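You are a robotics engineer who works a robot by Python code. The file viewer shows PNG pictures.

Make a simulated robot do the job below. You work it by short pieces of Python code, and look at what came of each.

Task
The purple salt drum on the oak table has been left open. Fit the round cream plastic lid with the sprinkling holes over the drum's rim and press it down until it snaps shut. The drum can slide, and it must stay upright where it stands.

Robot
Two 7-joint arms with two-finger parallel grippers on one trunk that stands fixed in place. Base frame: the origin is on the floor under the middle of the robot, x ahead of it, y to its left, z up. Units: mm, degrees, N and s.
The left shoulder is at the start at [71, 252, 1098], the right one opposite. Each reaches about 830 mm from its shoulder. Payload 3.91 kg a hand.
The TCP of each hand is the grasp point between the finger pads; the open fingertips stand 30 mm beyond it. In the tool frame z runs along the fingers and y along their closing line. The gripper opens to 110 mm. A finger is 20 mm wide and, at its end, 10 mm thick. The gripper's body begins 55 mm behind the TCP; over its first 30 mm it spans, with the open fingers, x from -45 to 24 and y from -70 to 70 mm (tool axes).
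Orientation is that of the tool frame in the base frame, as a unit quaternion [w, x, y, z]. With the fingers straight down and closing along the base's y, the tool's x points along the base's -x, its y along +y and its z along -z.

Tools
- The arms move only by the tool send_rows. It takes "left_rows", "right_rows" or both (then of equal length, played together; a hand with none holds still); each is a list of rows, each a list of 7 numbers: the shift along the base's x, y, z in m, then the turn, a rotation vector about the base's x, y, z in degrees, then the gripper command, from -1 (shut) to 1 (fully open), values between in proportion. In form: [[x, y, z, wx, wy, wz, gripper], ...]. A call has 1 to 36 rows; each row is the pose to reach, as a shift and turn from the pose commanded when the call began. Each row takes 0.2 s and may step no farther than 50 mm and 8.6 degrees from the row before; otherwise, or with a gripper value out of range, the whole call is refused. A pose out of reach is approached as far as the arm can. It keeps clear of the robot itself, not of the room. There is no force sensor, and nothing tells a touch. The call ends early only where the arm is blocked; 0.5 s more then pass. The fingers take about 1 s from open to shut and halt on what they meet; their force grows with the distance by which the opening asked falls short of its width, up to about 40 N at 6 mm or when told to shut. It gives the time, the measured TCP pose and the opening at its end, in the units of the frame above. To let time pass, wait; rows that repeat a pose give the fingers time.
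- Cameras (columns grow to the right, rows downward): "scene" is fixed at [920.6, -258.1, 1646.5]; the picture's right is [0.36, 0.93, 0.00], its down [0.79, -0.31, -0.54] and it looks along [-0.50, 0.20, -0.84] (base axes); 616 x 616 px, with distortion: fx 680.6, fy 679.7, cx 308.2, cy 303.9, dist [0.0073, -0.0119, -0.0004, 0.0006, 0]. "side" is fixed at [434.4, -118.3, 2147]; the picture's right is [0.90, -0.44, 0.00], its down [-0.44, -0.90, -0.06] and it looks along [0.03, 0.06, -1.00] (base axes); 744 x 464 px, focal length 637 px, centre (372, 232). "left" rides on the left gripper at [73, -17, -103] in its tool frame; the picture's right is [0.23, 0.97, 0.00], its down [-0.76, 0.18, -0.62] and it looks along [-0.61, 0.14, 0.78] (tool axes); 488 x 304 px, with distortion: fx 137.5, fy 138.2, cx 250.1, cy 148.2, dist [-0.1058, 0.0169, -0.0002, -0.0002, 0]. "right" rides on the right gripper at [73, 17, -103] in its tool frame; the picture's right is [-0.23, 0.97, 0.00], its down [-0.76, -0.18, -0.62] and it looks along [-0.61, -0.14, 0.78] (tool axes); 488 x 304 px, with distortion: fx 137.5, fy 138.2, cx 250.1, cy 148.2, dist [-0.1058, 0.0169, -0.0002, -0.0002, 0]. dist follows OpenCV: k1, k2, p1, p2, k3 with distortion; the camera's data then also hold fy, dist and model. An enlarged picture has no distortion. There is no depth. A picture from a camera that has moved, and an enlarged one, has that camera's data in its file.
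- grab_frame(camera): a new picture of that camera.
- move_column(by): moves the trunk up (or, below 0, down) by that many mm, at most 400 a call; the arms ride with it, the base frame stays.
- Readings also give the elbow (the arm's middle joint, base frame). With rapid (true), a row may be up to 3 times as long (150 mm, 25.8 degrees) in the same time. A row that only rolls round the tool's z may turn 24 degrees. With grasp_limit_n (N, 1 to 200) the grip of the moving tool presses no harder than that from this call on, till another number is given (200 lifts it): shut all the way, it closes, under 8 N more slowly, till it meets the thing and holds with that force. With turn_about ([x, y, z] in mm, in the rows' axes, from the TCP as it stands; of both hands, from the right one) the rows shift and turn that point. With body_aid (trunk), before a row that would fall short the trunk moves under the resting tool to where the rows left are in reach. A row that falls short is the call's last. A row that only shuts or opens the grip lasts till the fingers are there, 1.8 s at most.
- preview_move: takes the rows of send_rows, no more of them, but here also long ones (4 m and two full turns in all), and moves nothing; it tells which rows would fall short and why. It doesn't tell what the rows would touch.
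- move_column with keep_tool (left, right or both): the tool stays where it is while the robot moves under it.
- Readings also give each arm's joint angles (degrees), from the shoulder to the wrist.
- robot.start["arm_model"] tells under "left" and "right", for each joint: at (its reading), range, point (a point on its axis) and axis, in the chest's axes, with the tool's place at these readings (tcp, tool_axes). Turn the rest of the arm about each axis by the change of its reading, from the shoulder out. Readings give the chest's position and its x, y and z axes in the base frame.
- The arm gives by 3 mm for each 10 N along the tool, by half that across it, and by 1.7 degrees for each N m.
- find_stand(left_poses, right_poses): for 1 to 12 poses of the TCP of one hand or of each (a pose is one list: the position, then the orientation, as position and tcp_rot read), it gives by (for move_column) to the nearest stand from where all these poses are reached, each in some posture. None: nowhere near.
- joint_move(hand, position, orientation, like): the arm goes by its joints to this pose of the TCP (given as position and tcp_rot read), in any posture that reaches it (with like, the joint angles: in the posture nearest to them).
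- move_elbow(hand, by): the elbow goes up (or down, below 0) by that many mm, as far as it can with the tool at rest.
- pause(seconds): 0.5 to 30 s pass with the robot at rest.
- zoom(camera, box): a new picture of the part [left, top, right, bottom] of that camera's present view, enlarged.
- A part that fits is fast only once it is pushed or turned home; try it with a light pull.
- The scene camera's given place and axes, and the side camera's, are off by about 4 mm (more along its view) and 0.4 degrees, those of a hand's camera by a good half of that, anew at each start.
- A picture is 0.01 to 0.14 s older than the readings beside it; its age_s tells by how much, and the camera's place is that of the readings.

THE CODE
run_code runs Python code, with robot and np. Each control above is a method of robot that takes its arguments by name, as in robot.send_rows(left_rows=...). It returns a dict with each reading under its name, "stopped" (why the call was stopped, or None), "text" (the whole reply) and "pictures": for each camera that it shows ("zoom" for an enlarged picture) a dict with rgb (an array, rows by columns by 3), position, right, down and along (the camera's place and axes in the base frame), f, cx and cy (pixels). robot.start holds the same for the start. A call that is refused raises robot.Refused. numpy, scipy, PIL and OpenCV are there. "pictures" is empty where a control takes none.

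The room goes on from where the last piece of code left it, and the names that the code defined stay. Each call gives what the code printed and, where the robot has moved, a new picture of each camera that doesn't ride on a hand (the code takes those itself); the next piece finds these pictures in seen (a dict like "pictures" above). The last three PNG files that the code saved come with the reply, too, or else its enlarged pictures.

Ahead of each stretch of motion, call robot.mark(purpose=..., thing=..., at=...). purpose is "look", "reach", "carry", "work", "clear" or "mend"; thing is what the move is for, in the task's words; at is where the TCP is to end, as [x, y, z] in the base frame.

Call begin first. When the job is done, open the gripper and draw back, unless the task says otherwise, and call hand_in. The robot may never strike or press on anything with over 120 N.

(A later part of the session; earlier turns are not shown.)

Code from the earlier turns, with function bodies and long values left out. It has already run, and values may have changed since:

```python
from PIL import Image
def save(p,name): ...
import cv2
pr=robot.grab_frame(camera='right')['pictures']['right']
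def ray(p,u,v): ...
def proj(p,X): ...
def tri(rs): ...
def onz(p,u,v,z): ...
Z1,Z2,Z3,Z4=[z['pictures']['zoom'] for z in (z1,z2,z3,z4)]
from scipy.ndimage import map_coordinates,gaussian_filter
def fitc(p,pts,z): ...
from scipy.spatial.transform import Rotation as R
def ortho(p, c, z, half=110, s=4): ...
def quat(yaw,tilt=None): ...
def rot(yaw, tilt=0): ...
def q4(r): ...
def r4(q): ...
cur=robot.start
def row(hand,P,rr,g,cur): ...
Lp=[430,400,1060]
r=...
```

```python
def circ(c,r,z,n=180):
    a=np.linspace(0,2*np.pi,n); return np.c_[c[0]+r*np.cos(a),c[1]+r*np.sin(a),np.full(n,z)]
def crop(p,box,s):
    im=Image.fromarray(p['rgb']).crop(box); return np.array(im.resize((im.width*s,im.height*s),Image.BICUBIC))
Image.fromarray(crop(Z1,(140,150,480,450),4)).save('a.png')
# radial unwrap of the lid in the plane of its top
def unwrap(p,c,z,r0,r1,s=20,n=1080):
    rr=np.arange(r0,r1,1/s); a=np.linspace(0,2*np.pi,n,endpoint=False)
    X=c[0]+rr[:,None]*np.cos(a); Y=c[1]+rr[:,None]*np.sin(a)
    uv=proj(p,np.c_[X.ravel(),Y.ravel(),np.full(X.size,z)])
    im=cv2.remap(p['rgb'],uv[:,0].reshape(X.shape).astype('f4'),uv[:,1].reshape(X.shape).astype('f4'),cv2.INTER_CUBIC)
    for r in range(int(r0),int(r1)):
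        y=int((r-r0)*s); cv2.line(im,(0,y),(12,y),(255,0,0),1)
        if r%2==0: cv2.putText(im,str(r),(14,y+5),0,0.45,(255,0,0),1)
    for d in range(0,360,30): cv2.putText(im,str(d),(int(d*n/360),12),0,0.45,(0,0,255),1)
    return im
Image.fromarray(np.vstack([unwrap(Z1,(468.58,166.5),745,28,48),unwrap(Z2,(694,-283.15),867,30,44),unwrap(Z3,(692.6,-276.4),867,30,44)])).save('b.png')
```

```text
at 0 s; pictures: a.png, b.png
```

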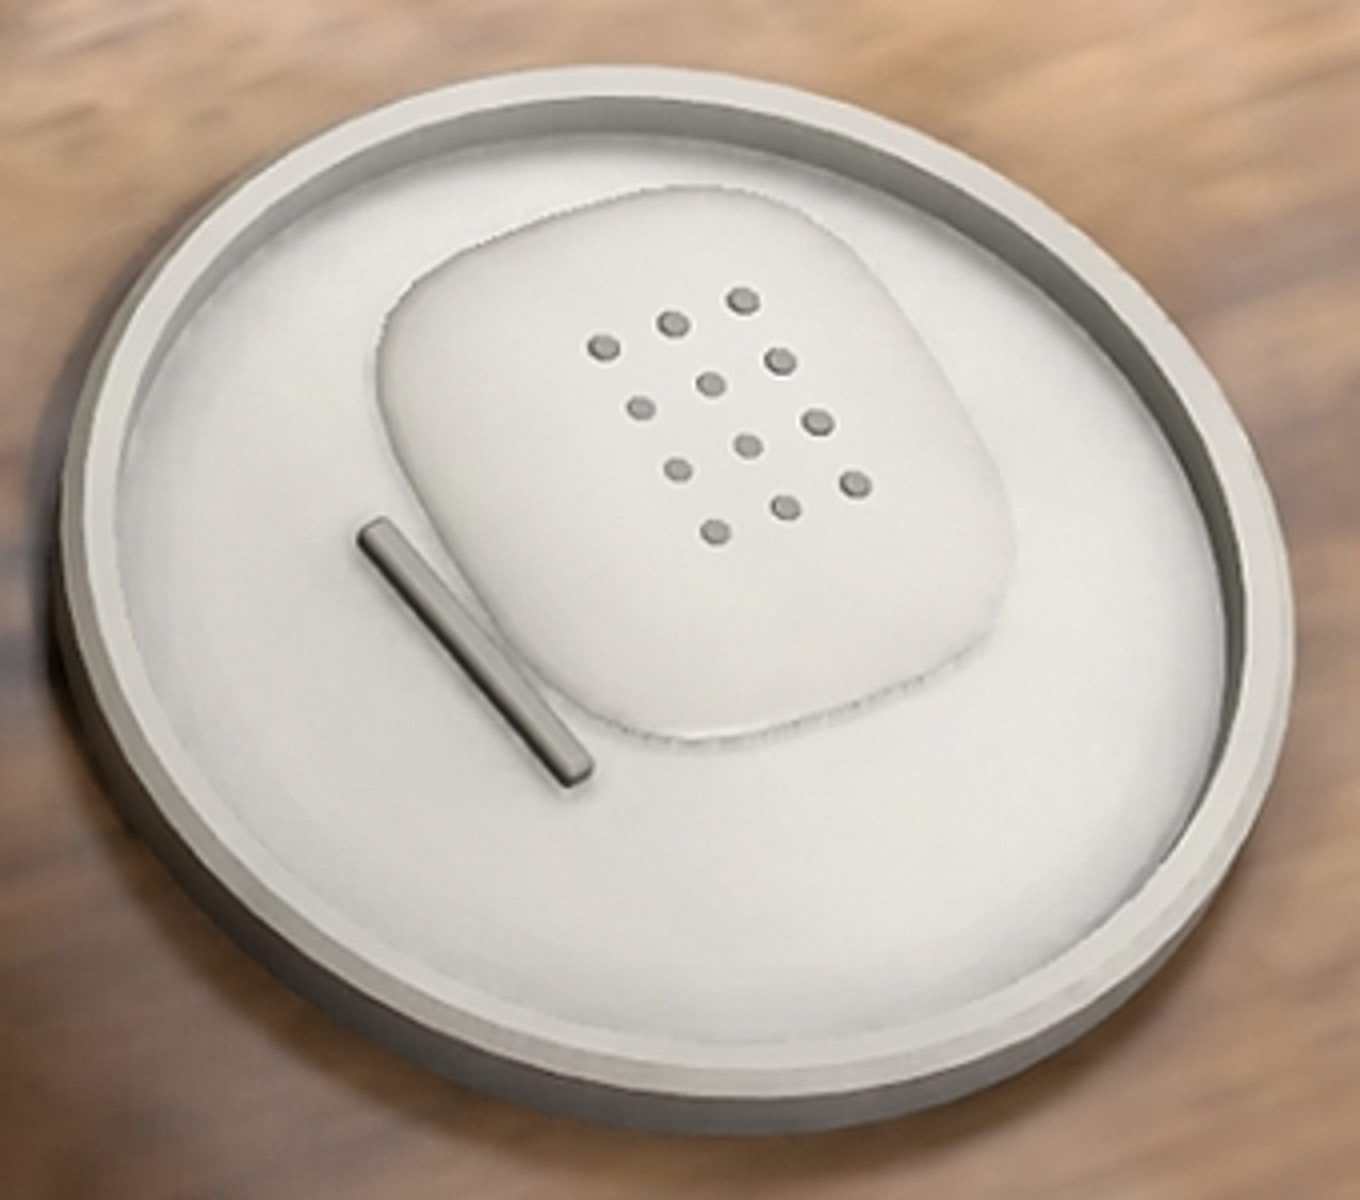

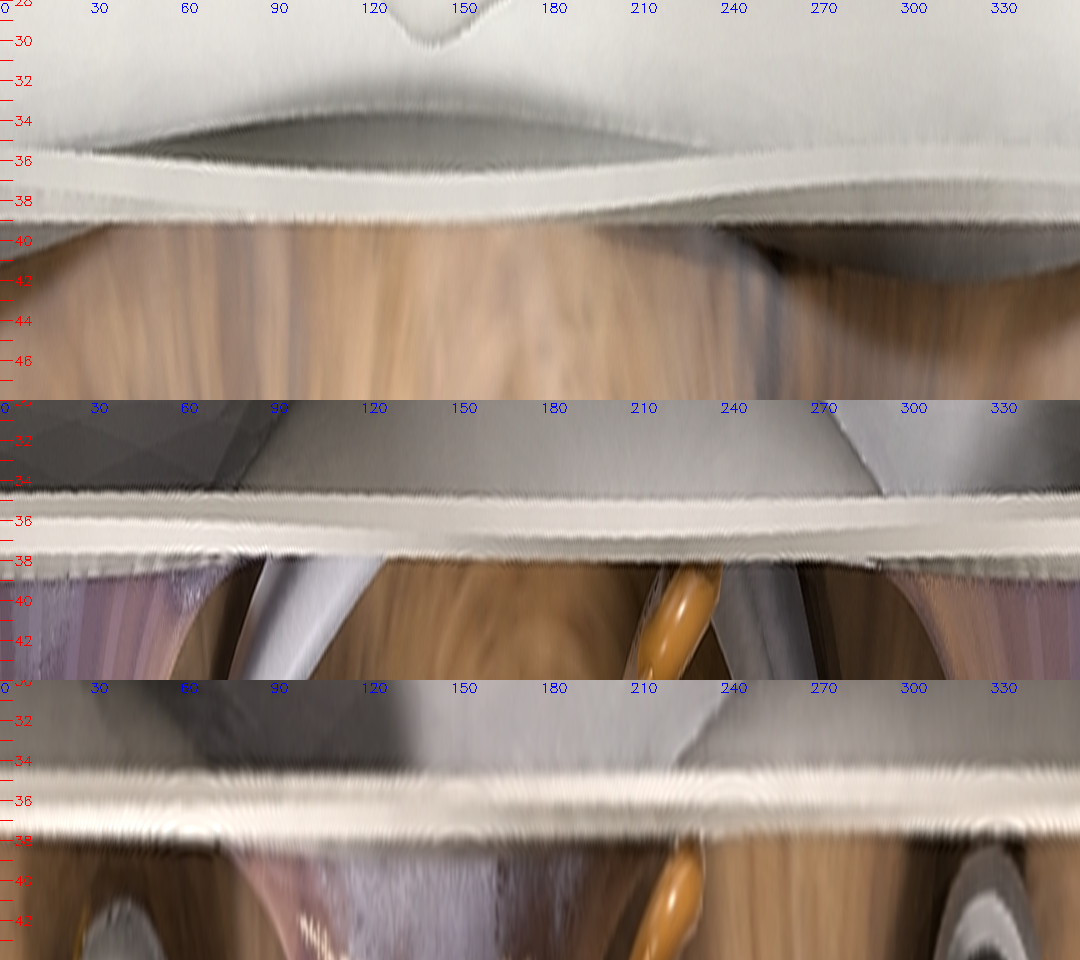

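```python
def pose(P0,y,t):
    rr=rot(y,t); return [float(a) for a in np.array(P0)-rr.apply([0,0,27])]+q4(rr)
LP=[400.,420.,1000.]+q4(rot(0))
for t in (0,3,5,8):
    o=[]
    for y in (-10,0,10,20,90):
        a=robot.find_stand(right_poses=[pose([469,169,740],y,t)],left_poses=[LP]).get('by')
        b=robot.find_stand(right_poses=[pose([469,169,740],y,t),pose([694,-280,865],y,t),pose([694,-280,900],y,t)],left_poses=[LP]*3).get('by')
        o.append((y,a,b))
    print(t,o)
for t in (0,3,5,7):
  for y1,y2 in ((0,0),(-10,0),(10,0)):
    def T(P0,y): 
        rr=rot(y,t); return np.array(P0)-rr.apply([0,0,27]),rr
    way=[([430,-130,1020],y1*0.3),([469,100,900],y1),([469,169,820],y1),([469,169,739],y1),([469,169,830],y1),([520,50,940],y1),([694,-280,920],y2),([694,-280,865],y2),([694,-280,850],y2)]
    rows=[row('right',*T(P,y),0.7,cur) for P,y in way]
    lrows=[row('left',Lp,rot(0),1,cur)]*len(rows)
    r=robot.preview_move(right_rows=rows,left_rows=lrows);print(t,y1,y2,r['text'])
```

```text
0 [(-10, None, None), (0, None, None), (10, None, None), (20, None, None), (90, None, None)]
3 [(-10, None, None), (0, 0.0, None), (10, 0.0, None), (20, 0.0, None), (90, 0.0, None)]
5 [(-10, 0.0, 0.0), (0, 0.0, 0.0), (10, 0.0, 0.0), (20, -100.0, -100.0), (90, 0.0, None)]
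8 [(-10, 0.0, 0.0), (0, -100.0, -100.0), (10, -100.0, -100.0), (20, -100.0, -100.0), (90, 0.0, None)]
0 0 0 right hand would fall short: row 4, 5 (row 4: the arm would meet the robot's body; short by 30.0 mm and 0.0 degrees; another posture of the arm reaches the last pose; with body_aid the robot looks for a place from which the rows are in reach)
0 -10 0 right hand would fall short: row 4, 5 (row 4: the arm would meet the robot's body; short by 30.0 mm and 0.0 degrees; another posture of the arm reaches the last pose; with body_aid the robot looks for a place from which the rows are in reach)
0 10 0 right hand would fall short: row 4, 5 (row 4: the arm would meet the robot's body; short by 30.0 mm and 0.0 degrees; another posture of the arm reaches the last pose; with body_aid the robot looks for a place from which the rows are in reach)
3 0 0 every row is in reach
3 -10 0 right hand would fall short: row 4 (row 4: the arm would meet the robot's body; short by 9.0 mm and 0.0 degrees; another posture of the arm reaches the last pose; with body_aid the robot looks for a place from which the rows are in reach)
3 10 0 every row is in reach
5 0 0 every row is in reach
5 -10 0 every row is in reach
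5 10 0 every row is in reach
7 0 0 every row is in reach
7 -10 0 every row is in reach
7 10 0 every row is in reach
at 0 s; pictures: scene, side
```

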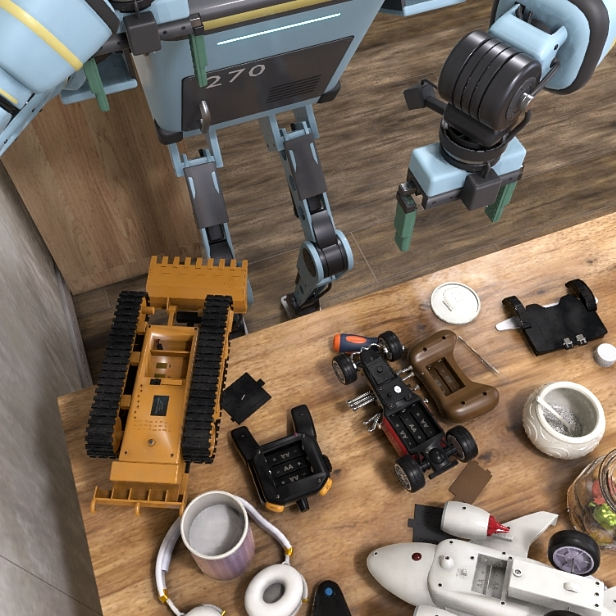

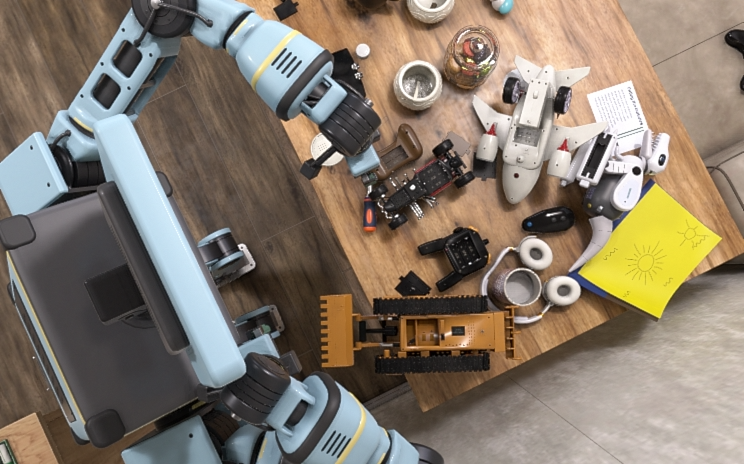

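```python
from scipy.interpolate import PchipInterpolator, CubicSpline
from scipy.spatial.transform import Slerp
cmd={h:[np.array(cur[h+'_position'],float),r4(cur[h+'_tcp_rot']),1.0] for h in ('left','right')}
def gw(w): return float(w/55-1)
def path(hand,way,rr=None,g=None,n=10,delay=0,hold=0):
    p0,r0,g0=cmd[hand]; W=np.array([p0]+[np.array(w,float) for w in way])
    d=np.r_[0,np.cumsum(np.maximum(np.linalg.norm(np.diff(W,axis=0),axis=1),1e-3))]; d/=d[-1]
    f=PchipInterpolator(d,W)
    rr=r0 if rr is None else rr; g=g0 if g is None else g
    rv=np.degrees((rr*r0.inv()).as_rotvec())
    t=np.arange(1,n+1)/n; s=0.35*t+0.65*(3*t*t-2*t**3)
    s=np.r_[np.zeros(delay),s,np.ones(hold)]
    return [[*map(float,(f(a)-p0)/1000),*map(float,rv*a),float(g0+(g-g0)*a)] for a in s]
def go(left=None,right=None,**kw):
    global cur
    a={}
    if left is not None: a['left_rows']=left
    if right is not None: a['right_rows']=right
    r=robot.send_rows(**a,**kw); cur=r
    for h,rows in (('left',left),('right',right)):
        if rows is not None:
            l=rows[-1]; cmd[h]=[cmd[h][0]+1000*np.array(l[:3]),R.from_rotvec(np.radians(l[3:6]))*cmd[h][1],l[6]]
    print(r['text']); print('stopped',r['stopped'],'cmd right',cmd['right'][0].round(1))
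    return r
RG=rot(0,6)
def tcp(tip,rr=RG): return np.array(tip,float)-rr.apply([0,0,30])
hov=tcp([468,170,790])
rr_=path('right',[[370,-90,1060],[445,80,950],[hov[0],165,865],hov],RG,gw(96),n=17,delay=1)
ll_=path('left',[[440,380,1060]],n=9,hold=9)
print(np.round(np.linalg.norm(np.diff(np.array(rr_)[:,:3],axis=0),axis=1)*1000),np.round(np.linalg.norm(np.diff(np.array(ll_)[:,:3],axis=0),axis=1)*1000))
pv=robot.preview_move(left_rows=ll_,right_rows=rr_)['text'];print(pv)
if 'every row' in pv:
    robot.mark(purpose='reach',thing='cream plastic lid',at=[float(a) for a in hov])
    r=go(ll_,rr_)
    H1=robot.grab_frame(camera='right')['pictures']['right']
    Image.fromarray(H1['rgb']).resize((1464,912),Image.BICUBIC).save('h.png')
    S1=robot.zoom(camera='scene',box=[385,215,525,355])['pictures']['zoom']; save(S1,'s.png')
```

```text
[16. 23. 29. 33. 36. 37. 39. 43. 45. 45. 42. 41. 40. 32. 24. 22. 16.] [29. 37. 42. 44. 42. 37. 29. 18.  0.  0.  0.  0.  0.  0.  0.  0.  0.]
every row is in reach
time_s: 4.0
left_position: [439.4, 378.3, 1059.5]
left_tcp_rot: [0.0, -0.001, 1.0, -0.001]
left_grip_width: 110.1
left_joint angles: [155.3, 69.0, -105.7, 109.7, 107.7, -102.2, 41.0]
left_elbow: [195.7, 553.1, 1176.3]
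right_position: [466.6, 170.4, 819.3]
right_tcp_rot: [0.051, -0.002, 0.999, -0.002]
right_grip_width: 97.0
right_joint angles: [111.8, -16.9, -97.0, 64.9, -101.1, 82.0, -96.8]
right_elbow: [376.8, -126.8, 1050.1]
left joints allow a turn about the tool's z of: [210.0, -130.0]
right joints allow a turn about the tool's z of: [270.0, -10.0]
trunk travel left (down, up): [-362.0, 152.0]
chest position: [54.7, -0.8, 1108.9]
chest axes: [[0.8666, 0.0, -0.499], [0.0, 1.0, 0.0], [0.499, 0.0, 0.8666]]
stopped None cmd right [464.9 170.  819.8]
at 4 s; pictures: scene, side, h.png, s.png
```

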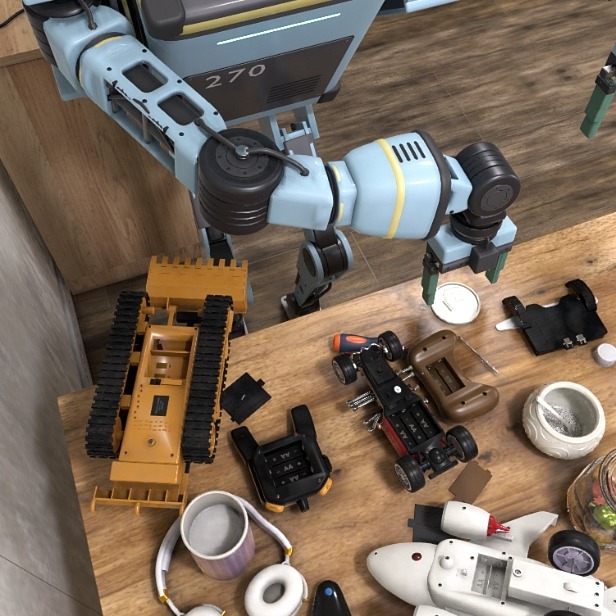

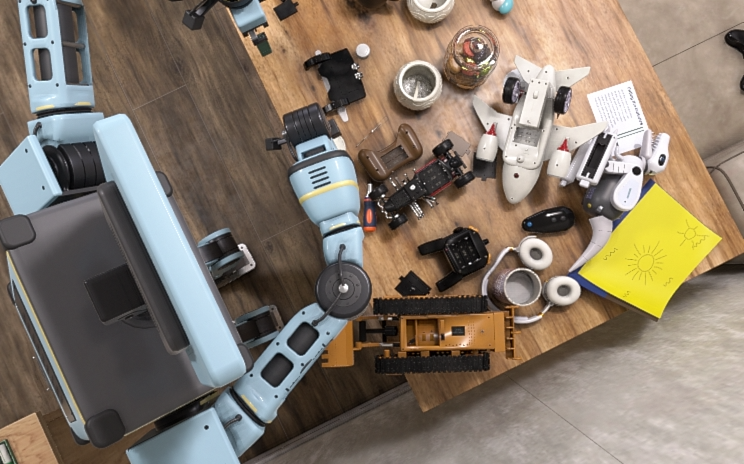

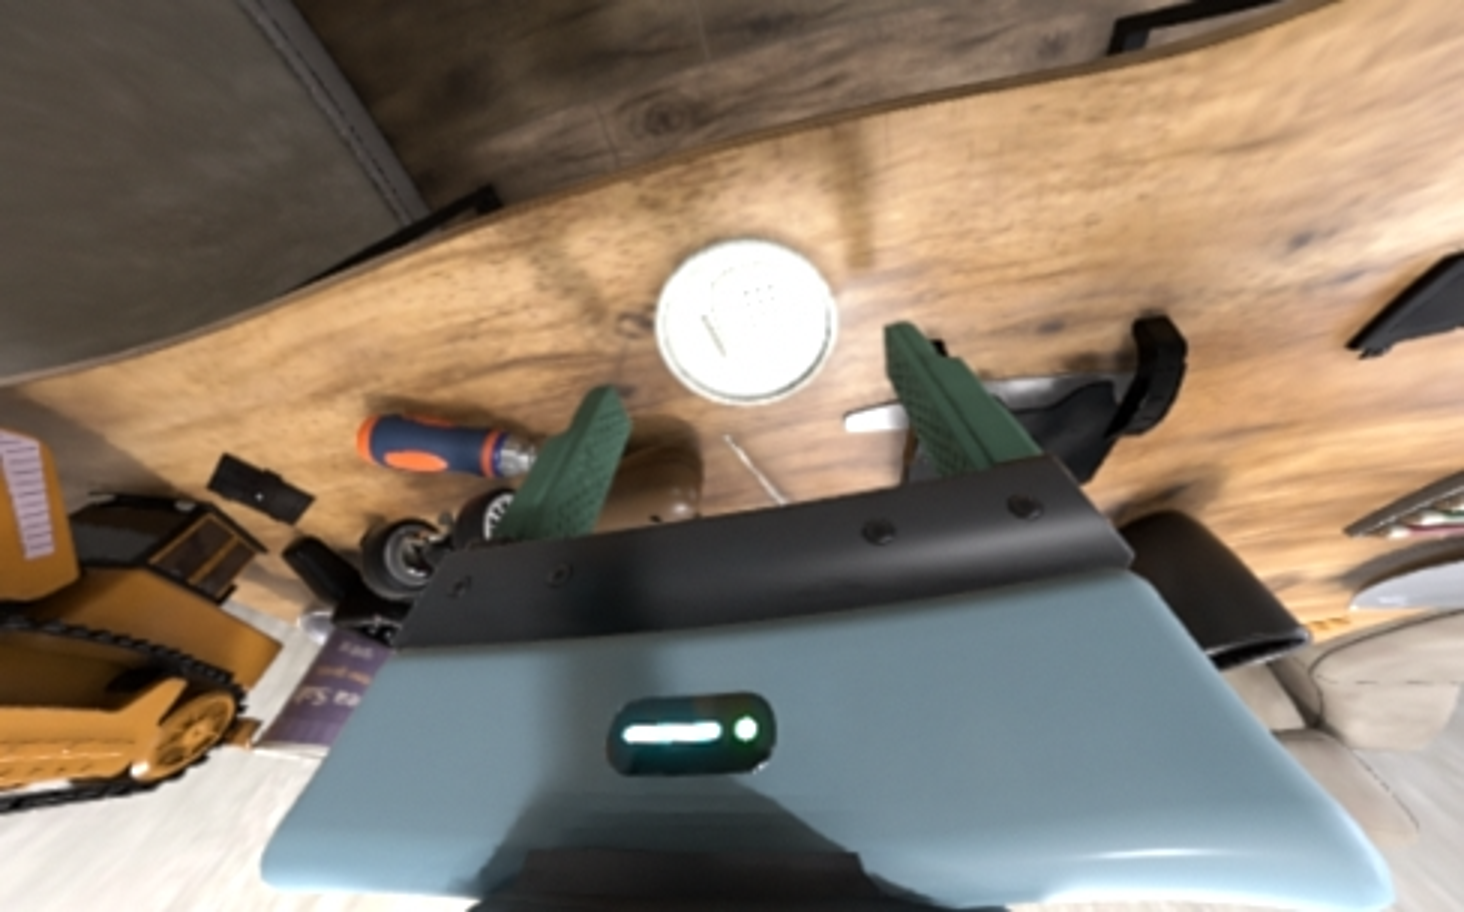

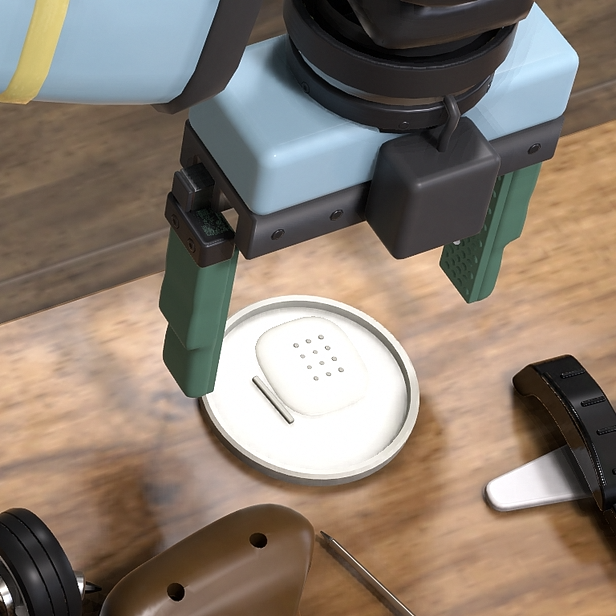

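```python
def tips(r,w=None):
    P=np.array(r['right_position']); Rm=r4(r['right_tcp_rot']); w=r['right_grip_width'] if w is None else w
    return [P+Rm.apply([[-10,s*w/2,30],[10,s*w/2,30],[10,s*(w/2+10),30],[-10,s*(w/2+10),30]]) for s in (-1,1)]
def draw(p,curves,s=2,cols=((255,0,0),(0,0,255),(0,200,0),(255,0,255),(255,160,0),(0,200,200)),box=None):
    im=np.array(Image.fromarray(p['rgb']).resize((p['rgb'].shape[1]*s,p['rgb'].shape[0]*s),Image.BICUBIC))
    for i,c in enumerate(curves):
        uv=(proj(p,c)+0.5)*s-0.5
        cv2.polylines(im,[np.round(uv*16).astype(np.int32)],True,cols[i%len(cols)],1,cv2.LINE_AA,4)
    if box: im=im[box[1]*s:box[3]*s,box[0]*s:box[2]*s]
    return im
HZ=robot.zoom(camera='right',box=[185,65,325,160])['pictures']['zoom']
print({k:(v if k!='rgb' else v.shape) for k,v in HZ.items()})
Image.fromarray(draw(HZ,tips(cur),3)).save('h.png')
Image.fromarray(draw(S1,tips(cur),2)).save('s.png')
```

```text
{'position': array([381.5, 187.9, 913.6]), 'right': array([0.2231, 0.9746, 0.0209]), 'down': array([ 0.6946, -0.174 ,  0.698 ]), 'along': array([ 0.6839, -0.1412, -0.7158]), 'f': 418.8, 'cx': 227.0, 'cy': 271.1, 'age_s': 0.043, 'rgb': (308, 488, 3)}
at 4 s; pictures: h.png, s.png
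```

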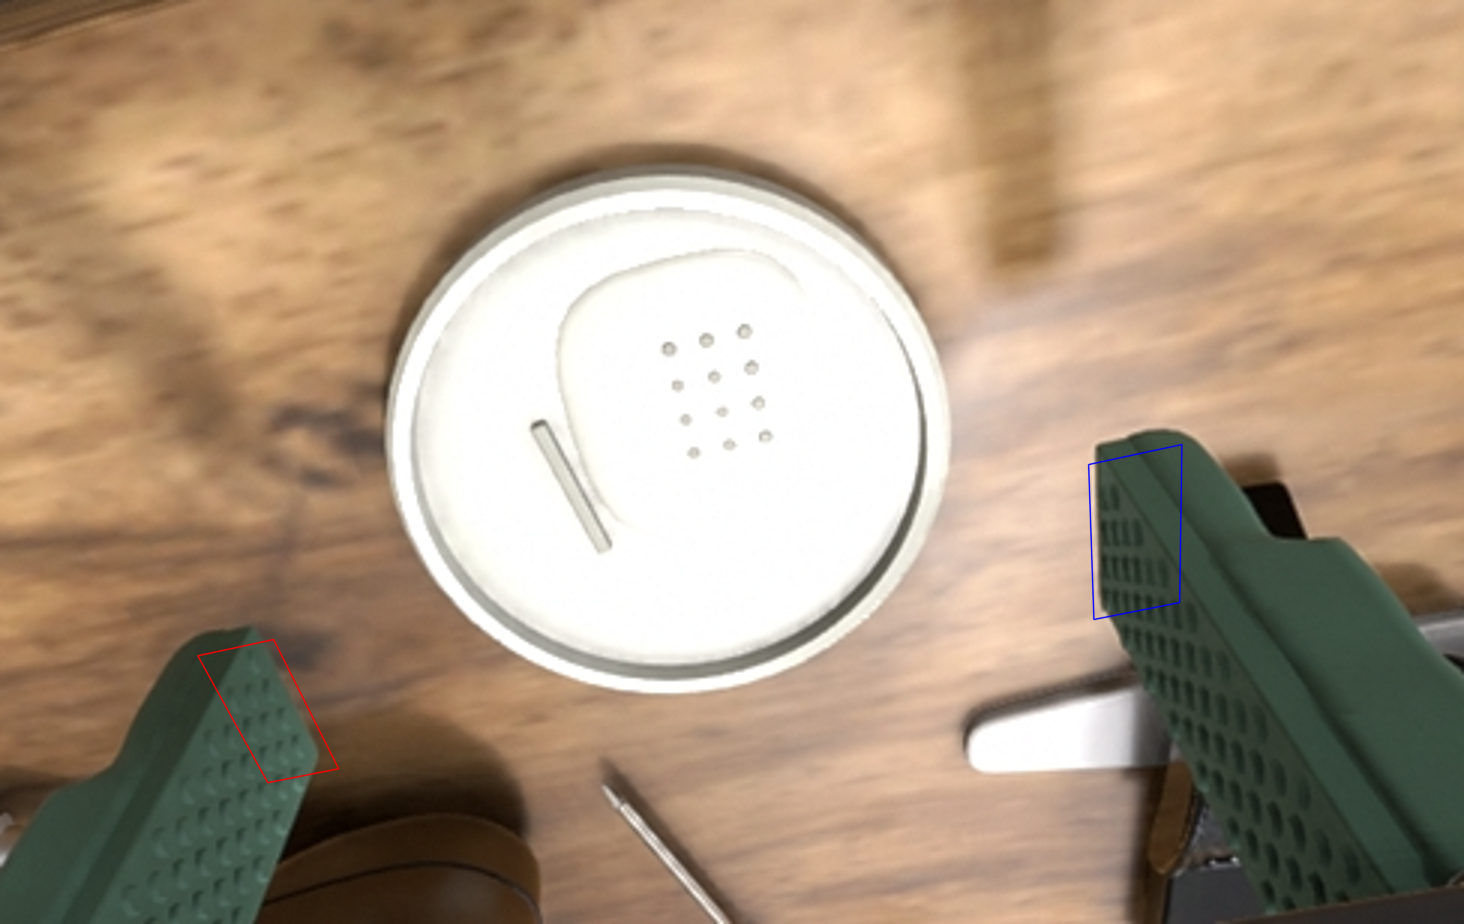

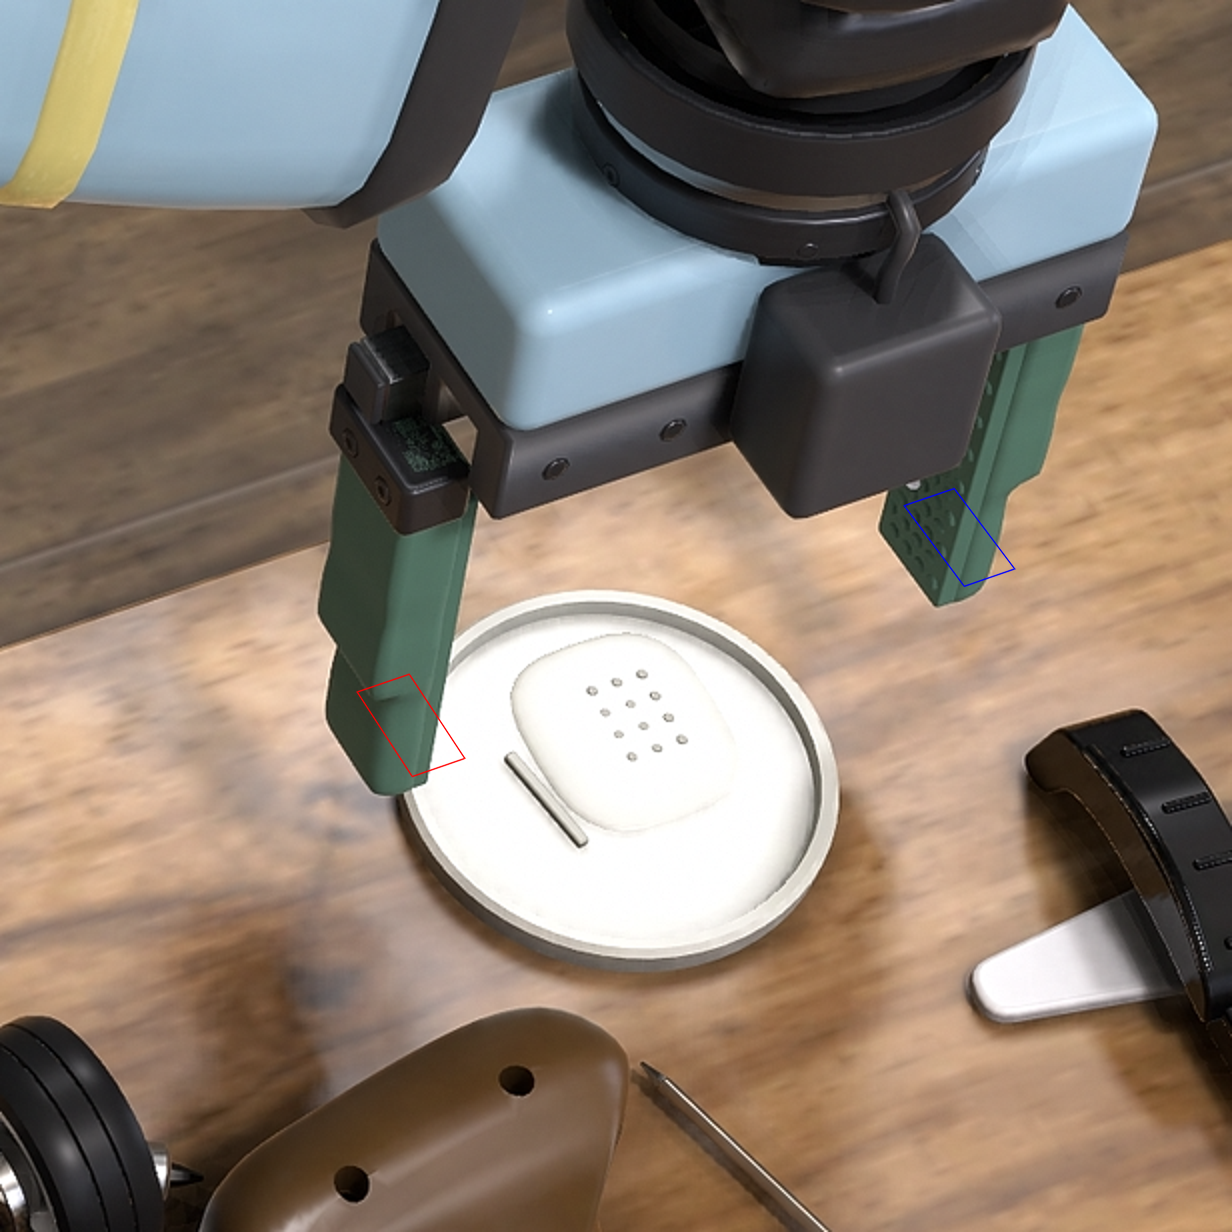

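```python
def adj(p,du,dv):
    q=dict(p); q['cx']=p['cx']+du; q['cy']=p['cy']+dv; return q
S1c=adj(S1,-15.5,11.5); HZc=adj(HZ,-7/3,-14/3)
def px(a,s): return (np.array(a,float)+0.5)/s-0.5
pairs={'h1':((592,691),(669,349)),'h2':((642,674),(744,331)),'h3':((682,740),(766,436)),'h4':((631,757),(693,453)),'hingeA':((509,756),(538,424)),'hingeB':((584,843),(605,549)),'needle':((642,1063),(603,785)),'white':((972,990),(968,747))}
for k,(a,b) in pairs.items():
    X,e=tri([ray(S1c,*px(a,2)),ray(HZc,*px(b,3))]); X0,e0=tri([ray(S1,*px(a,2)),ray(HZ,*px(b,3))])
    print(k,X.round(1),np.round(e,1),' raw',X0.round(1),np.round(e0,1))
hl=px([(670,174),(790,205),(880,280),(935,365),(952,450),(930,545),(870,620),(780,675),(670,693),(560,672),(470,615),(410,535),(387,430),(410,335),(470,250),(560,194)],3)
sl=px([(590,590),(700,612),(780,670),(830,745),(839,800),(810,885),(740,938),(660,957),(560,947),(470,892),(415,815),(460,637),(520,602)],2)
for z in (735,738,741,744,747,750): print(z,fitc(HZc,hl,z),fitc(S1c,sl,z))
```

```text
h1 [453.5 174.  752.9] [0.1 0.1]  raw [453.2 171.3 746.3] [2. 2.]
h2 [453.5 184.1 752.8] [0.1 0.1]  raw [453.2 181.7 746.2] [2.1 2.1]
h3 [468.7 184.1 752.9] [0.3 0.3]  raw [468.6 181.6 746.8] [2.3 2.3]
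h4 [468.8 173.7 753.2] [0.2 0.2]  raw [468.7 171.1 747. ] [2.1 2.1]
hingeA [460.1 153.9 752.2] [0. 0.]  raw [460.  150.9 745.8] [1.7 1.7]
hingeB [481.5 157.6 752.7] [0.1 0.1]  raw [481.5 154.7 746.6] [1.9 1.9]
needle [526.1 145.  755.1] [0.4 0.4]  raw [526.4 141.9 749.6] [2. 2.]
white [533.3 206.9 753.7] [1.3 1.3]  raw [533.4 204.5 748.5] [3.4 3.4]
735 (array([481.84, 168.24,  44.45]), np.float64(0.7)) (array([461.36, 179.01,  39.43]), np.float64(0.33))
738 (array([480.15, 168.57,  43.7 ]), np.float64(0.68)) (array([462.87, 177.57,  39.3 ]), np.float64(0.32))
741 (array([478.47, 168.9 ,  42.95]), np.float64(0.67)) (array([464.38, 176.13,  39.17]), np.float64(0.32))
744 (array([476.78, 169.23,  42.21]), np.float64(0.66)) (array([465.89, 174.69,  39.04]), np.float64(0.32))
747 (array([475.1 , 169.56,  41.46]), np.float64(0.65)) (array([467.4 , 173.25,  38.91]), np.float64(0.32))
750 (array([473.41, 169.89,  40.71]), np.float64(0.64)) (array([468.91, 171.82,  38.78]), np.float64(0.32))
at 4 s; pictures: none, as the robot has not moved
```

```python
T1=tcp([469.8,169.8,761])
robot.mark(purpose='reach',thing='cream plastic lid',at=[float(a) for a in tcp([470,170,751])])
r=go(right=path('right',[T1],n=4))
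def look():
    hz=robot.zoom(camera='right',box=[180,75,330,170])['pictures']['zoom']
    return hz
HZ2=look(); S2=robot.zoom(camera='scene',box=[405,245,515,345])['pictures']['zoom']
def corrS(p): return adj(p,-15.5*p['f']/S1['f'],11.5*p['f']/S1['f'])
def corrH(p): return adj(p,-7/3*p['f']/HZ['f'],-14/3*p['f']/HZ['f'])
Image.fromarray(draw(corrH(HZ2),tips(cur,cur['right_grip_width']+2.5)+[circ((471,170),38.8,755)],3)).save('h.png')
Image.fromarray(draw(corrS(S2),tips(cur,cur['right_grip_width']+2.5)+[circ((471,170),38.8,755)],2)).save('s.png')
print(np.array(tips(cur)).round(1))
```

```text
time_s: 5.2
left_position: [439.4, 378.2, 1059.4]
left_tcp_rot: [0.0, -0.001, 1.0, -0.001]
left_grip_width: 110.1
left_joint angles: [155.3, 69.0, -105.8, 109.7, 107.7, -102.2, 41.0]
left_elbow: [195.7, 553.1, 1176.3]
right_position: [465.6, 169.9, 790.4]
right_tcp_rot: [0.051, -0.003, 0.999, -0.001]
right_grip_width: 97.0
right_joint angles: [109.0, -17.4, -99.1, 62.7, -102.6, 79.4, -97.7]
right_elbow: [372.4, -124.1, 1036.5]
right joints allow a turn about the tool's z of: [260.0, 0.0]
trunk travel left (down, up): [-362.0, 152.0]
chest position: [54.6, -0.8, 1108.9]
chest axes: [[0.8666, 0.0, -0.4989], [0.0, 1.0, 0.0], [0.4989, 0.0, 0.8666]]
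stopped None cmd right [466.7 169.8 790.8]
[[[478.9 121.4 761.7]
  [459.  121.3 759.6]
  [459.1 111.3 759.7]
  [478.9 111.4 761.7]]

 [[478.3 218.4 761.5]
  [458.4 218.3 759.4]
  [458.4 228.3 759.4]
  [478.3 228.4 761.4]]]
at 5 s; pictures: scene, side, h.png, s.png
```

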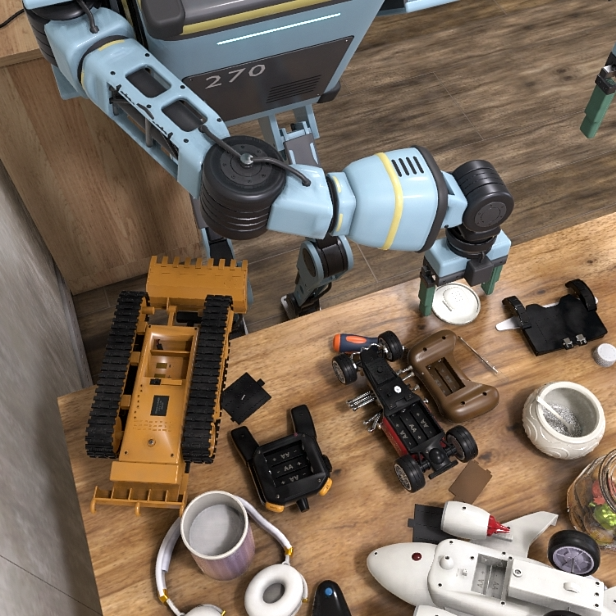

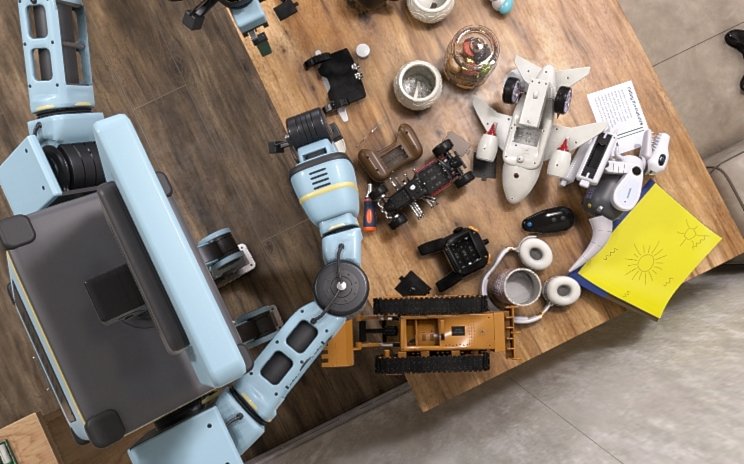

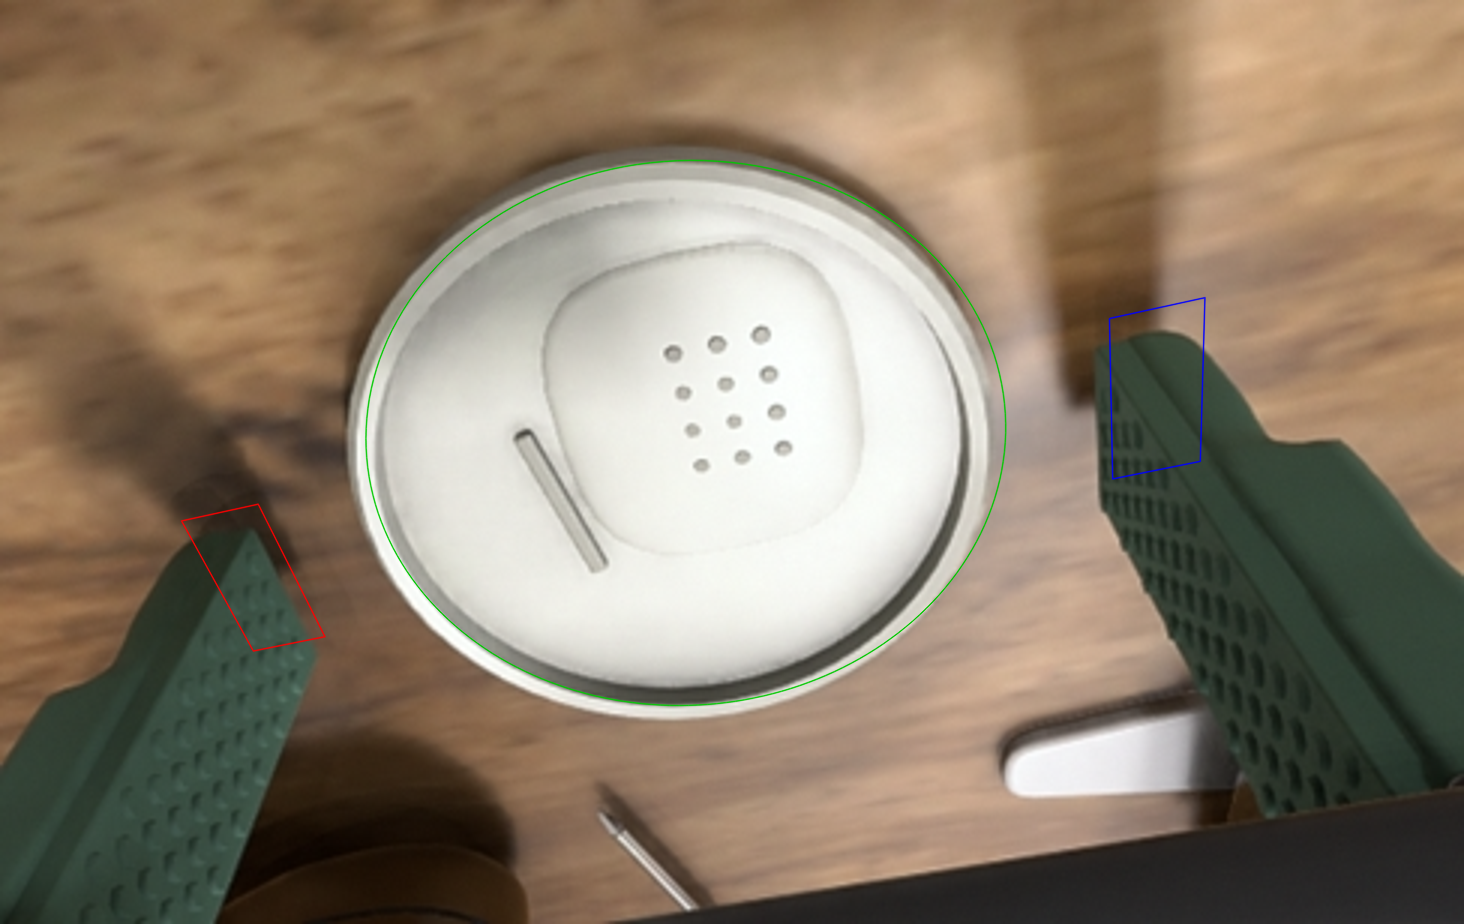

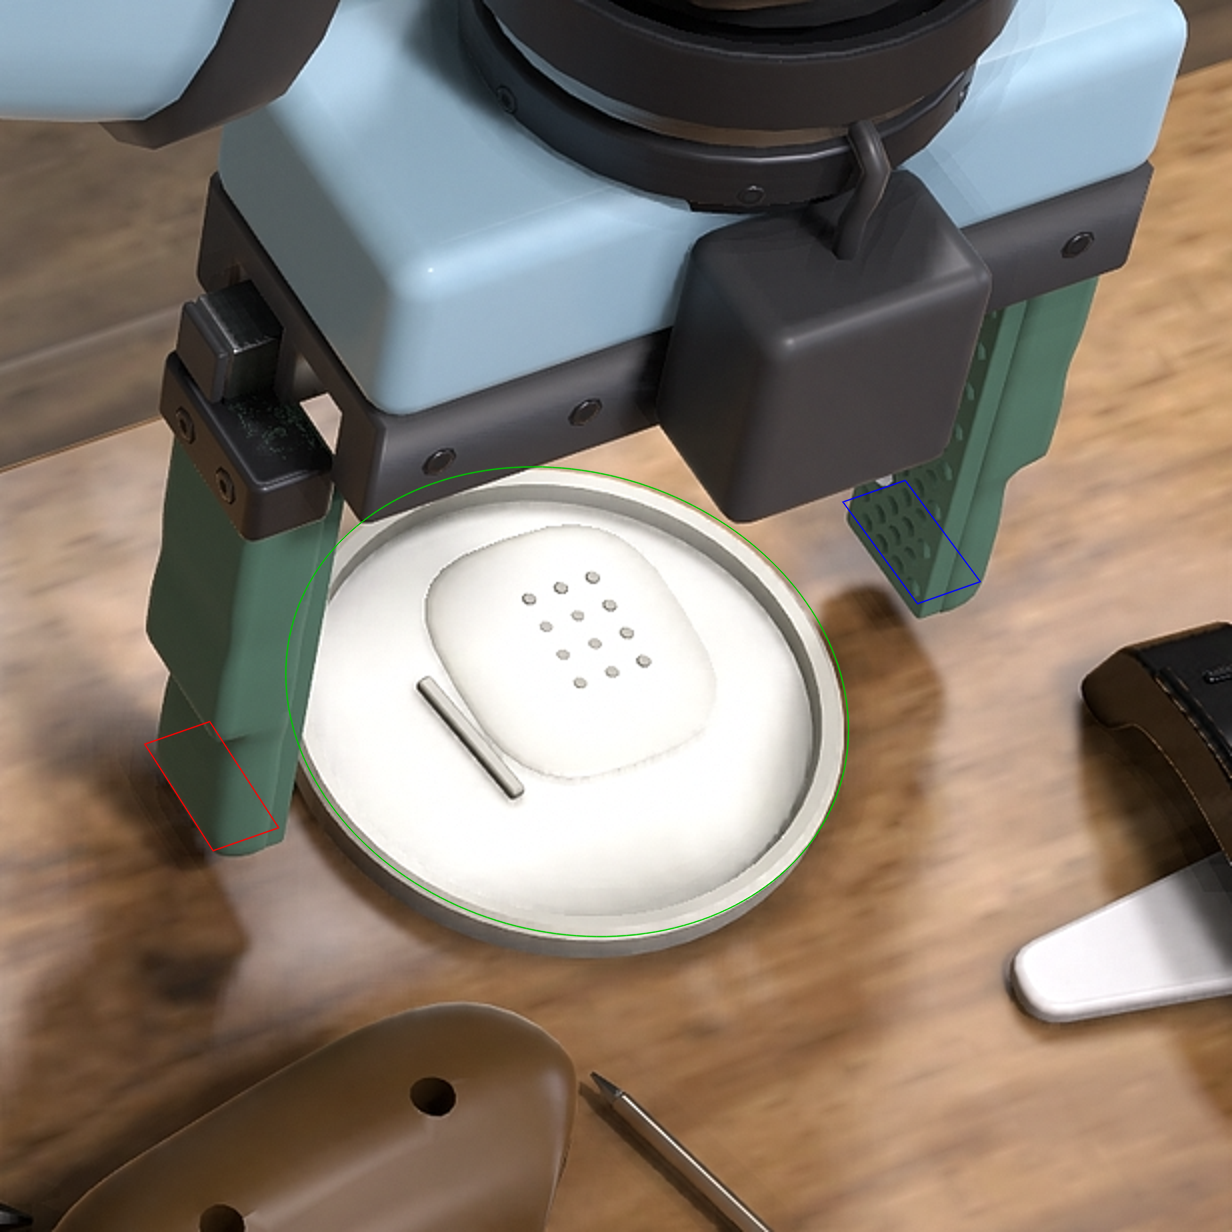

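```python
Ct=np.array([[-0.23,0.97,0.0],[-0.76,-0.18,-0.62],[-0.61,-0.14,0.78]])
P0=robot.start['pictures']['right']
def camM(p): return np.array([p['right'],p['down'],p['along']])
Ct=camM(pr)@r4(robot.start['right_tcp_rot']).as_matrix()   # camera axes in tool frame
def toolpose(p):
    Rm=R.from_matrix(camM(p).T@Ct); return np.array(p['position'])-Rm.apply([73,17,-103]),Rm
for p in (P0,pr,H1,HZ,HZ2,robot.grab_frame(camera='right')['pictures']['right']):
    P,Rm=toolpose(p); print(P.round(2),np.degrees((Rm*rot(0).inv()).as_rotvec()).round(2))
print(hov,T1)
# lid relative to the fingertips, both views
def tipsP(P,Rm,w): return [P+Rm.apply([[-10,s*w/2,30],[10,s*w/2,30],[10,s*(w/2+10),30],[-10,s*(w/2+10),30]]) for s in (-1,1)]
for p,s_,obsH,obsS in ((HZ,S1,[(320,760),(250,626),(1101,609),(1096,445)],[(427,786),(935,607),(879,526)]),(HZ2,S2,[(318,657),(251,527),(1101,511),(1096,350)],[(282,843),(920,619),(845,518)])):
    P,Rm=toolpose(p); t=tipsP(P,Rm,99.3)
    print('H',(px(obsH,3)-proj(p,np.array([t[0][0],t[0][1],t[1][0],t[1][1]]))).round(1).tolist(),p['f'])
    print('S',(px(obsS,2)-proj(s_,np.array([t[0][0],t[1][0],t[1][1]]))).round(1).tolist(),s_['f'])
for k,(a,b) in {'h1':((669,349),(673,353)),'h3':((766,436),(783,448)),'h4':((693,453),(702,465))}.items():
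    print(k,tri([ray(HZ,*px(a,3)),ray(HZ2,*px(b,3))]))
```

```text
[ 234.5  -184.91 1116.03] [-0.11  0.   -0.  ]
[ 234.5  -184.91 1116.03] [-0.11  0.   -0.  ]
[464.65 170.63 818.65] [-0.23 -5.85  0.1 ]
[464.65 170.63 818.65] [-0.23 -5.85  0.1 ]
[466.84 168.41 790.  ] [-0.22 -5.96  0.14]
[466.84 168.41 790.  ] [-0.22 -5.96  0.14]
[464.8641461  170.         819.83565686] [466.6641461  169.8        790.83565686]
H [[-1.9, 1.7], [-3.2, 0.7], [-0.9, 2.6], [-1.2, 0.5]] 418.8
S [[-13.1, 16.9], [-14.7, 14.8], [-12.9, 14.6]] 2991.6
H [[-2.2, -0.0], [-2.5, 0.4], [-0.8, 2.6], [-1.2, 1.6]] 419.3
S [[-14.7, 17.1], [-15.2, 15.7], [-15.7, 16.1]] 3817.7
h1 (array([442.4839143 , 174.59814591, 773.23121674]), [np.float64(0.8049358478348858), np.float64(0.8049358478349079)])
h3 (array([457.7973747 , 183.24867891, 769.49993962]), [np.float64(0.9655760690164445), np.float64(0.9655760690165425)])
h4 (array([457.66252058, 174.21903865, 769.86466982]), [np.float64(0.7248335084639963), np.float64(0.7248335084640294)])
at 5 s; pictures: none, as the robot has not moved
```

```python
H2c=adj(HZ2,-1.7,1.1); S2c=adj(S2,-15.2,16.3)
P,Rm=toolpose(HZ2); print('tip centre',(P+Rm.apply([0,0,30])).round(1))
pairs={'h1':((529,599),(673,353)),'h2':((593,577),(761,334)),'h3':((643,661),(783,448)),'h4':((580,683),(702,465)),'hingeA':((425,682),(523,434)),'hingeB':((517,793),(600,570)),'needle':((593,1074),(600,812))}
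for k,(a,b) in pairs.items():
    X,e=tri([ray(S2c,*px(a,2)),ray(H2c,*px(b,3))]); print(k,X.round(1),np.round(e,1))
# edge tracer
def gray(p): return gaussian_filter(p['rgb'].astype(float).mean(2),0.6)
def edges(p,c,r,z,angs,win=1.5,sign=-1,chan=None):
    G=gray(p) if chan is None else chan; out=[]
    for a in np.radians(angs):
        rr=np.arange(r-win,r+win,0.05)
        uv=proj(p,np.c_[c[0]+rr*np.cos(a),c[1]+rr*np.sin(a),np.full(len(rr),z)])
        v=map_coordinates(G,[uv[:,1],uv[:,0]],order=3); d=np.gradient(v)*sign
        i=np.argmax(d); out.append(uv[i])
    return np.array(out)
# inner top edge of the raised rim (one plane)
hin=px([(672,199),(560,218),(470,268),(400,350),(374,450),(400,540),(460,625),(560,687),(670,704),(780,680),(880,615),(945,525),(969,440),(950,355),(880,270),(780,214)],3)
sin_=px([(545,485),(620,497),(700,535),(770,600),(812,675),(821,740),(808,805),(760,865),(690,903),(600,915),(500,897),(420,852),(350,780),(345,570),(420,510)],2)
for z in (750,753,756,759): print(z,fitc(H2c,hin,z),fitc(S2c,sin_,z))
```

```text
tip centre [470.  168.3 760.2]
h1 [452.7 172.6 753.4] [0.2 0.2]
h2 [452.7 182.7 753.4] [0.2 0.2]
h3 [467.8 182.6 753.5] [0.1 0.1]
h4 [467.9 172.6 753.5] [0.1 0.1]
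hingeA [459.3 152.7 752.6] [0.4 0.4]
hingeB [480.6 156.1 753.1] [0. 0.]
needle [524.9 144.  754.7] [0.1 0.1]
750 (array([472.67, 167.64,  36.92]), np.float64(0.49)) (array([467.38, 171.55,  35.54]), np.float64(0.58))
753 (array([470.69, 168.04,  36.09]), np.float64(0.48)) (array([468.9 , 170.11,  35.42]), np.float64(0.57))
756 (array([468.71, 168.44,  35.27]), np.float64(0.47)) (array([470.41, 168.67,  35.3 ]), np.float64(0.57))
759 (array([466.72, 168.83,  34.45]), np.float64(0.46)) (array([471.93, 167.23,  35.18]), np.float64(0.57))
at 5 s; pictures: none, as the robot has not moved
```

```python
T2=cmd['right'][0]+[-0.3,0.3,-9.6]
rows=path('right',[T2],g=gw(91),n=3,hold=1)
rows+= [rows[-1][:6]+[-1.0]]
r=go(right=rows,grasp_limit_n=18)
HZ3=look(); S3=robot.zoom(camera='scene',box=[405,245,515,345])['pictures']['zoom']
print(toolpose(HZ3)[0])
Image.fromarray(draw(HZ3,[],3)).save('h.png')
Image.fromarray(draw(S3,[],2)).save('s.png')
```

```text
time_s: 7.3
left_position: [439.4, 378.3, 1059.4]
left_tcp_rot: [0.0, -0.001, 1.0, -0.001]
left_grip_width: 110.1
left_joint angles: [155.1, 69.0, -105.9, 109.8, 107.5, -101.9, 41.0]
left_elbow: [193.6, 550.2, 1176.6]
right_position: [466.8, 170.3, 782.0]
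right_tcp_rot: [0.051, -0.003, 0.999, -0.001]
right_grip_width: 74.4
right_joint angles: [106.7, -17.4, -98.1, 61.8, -105.2, 79.7, -98.3]
right_elbow: [372.3, -123.8, 1025.1]
right joints allow a turn about the tool's z of: [230.0, -10.0]
trunk travel left (down, up): [-362.0, 152.0]
chest position: [53.7, 0.1, 1108.8]
chest axes: [[0.8676, 0.0, -0.4973], [0.0, 1.0, 0.0], [0.4973, 0.0, 0.8676]]
stopped None cmd right [466.4 170.1 781.2]
[465.88328274 169.69457991 781.54063346]
at 7 s; pictures: scene, side, h.png, s.png
```

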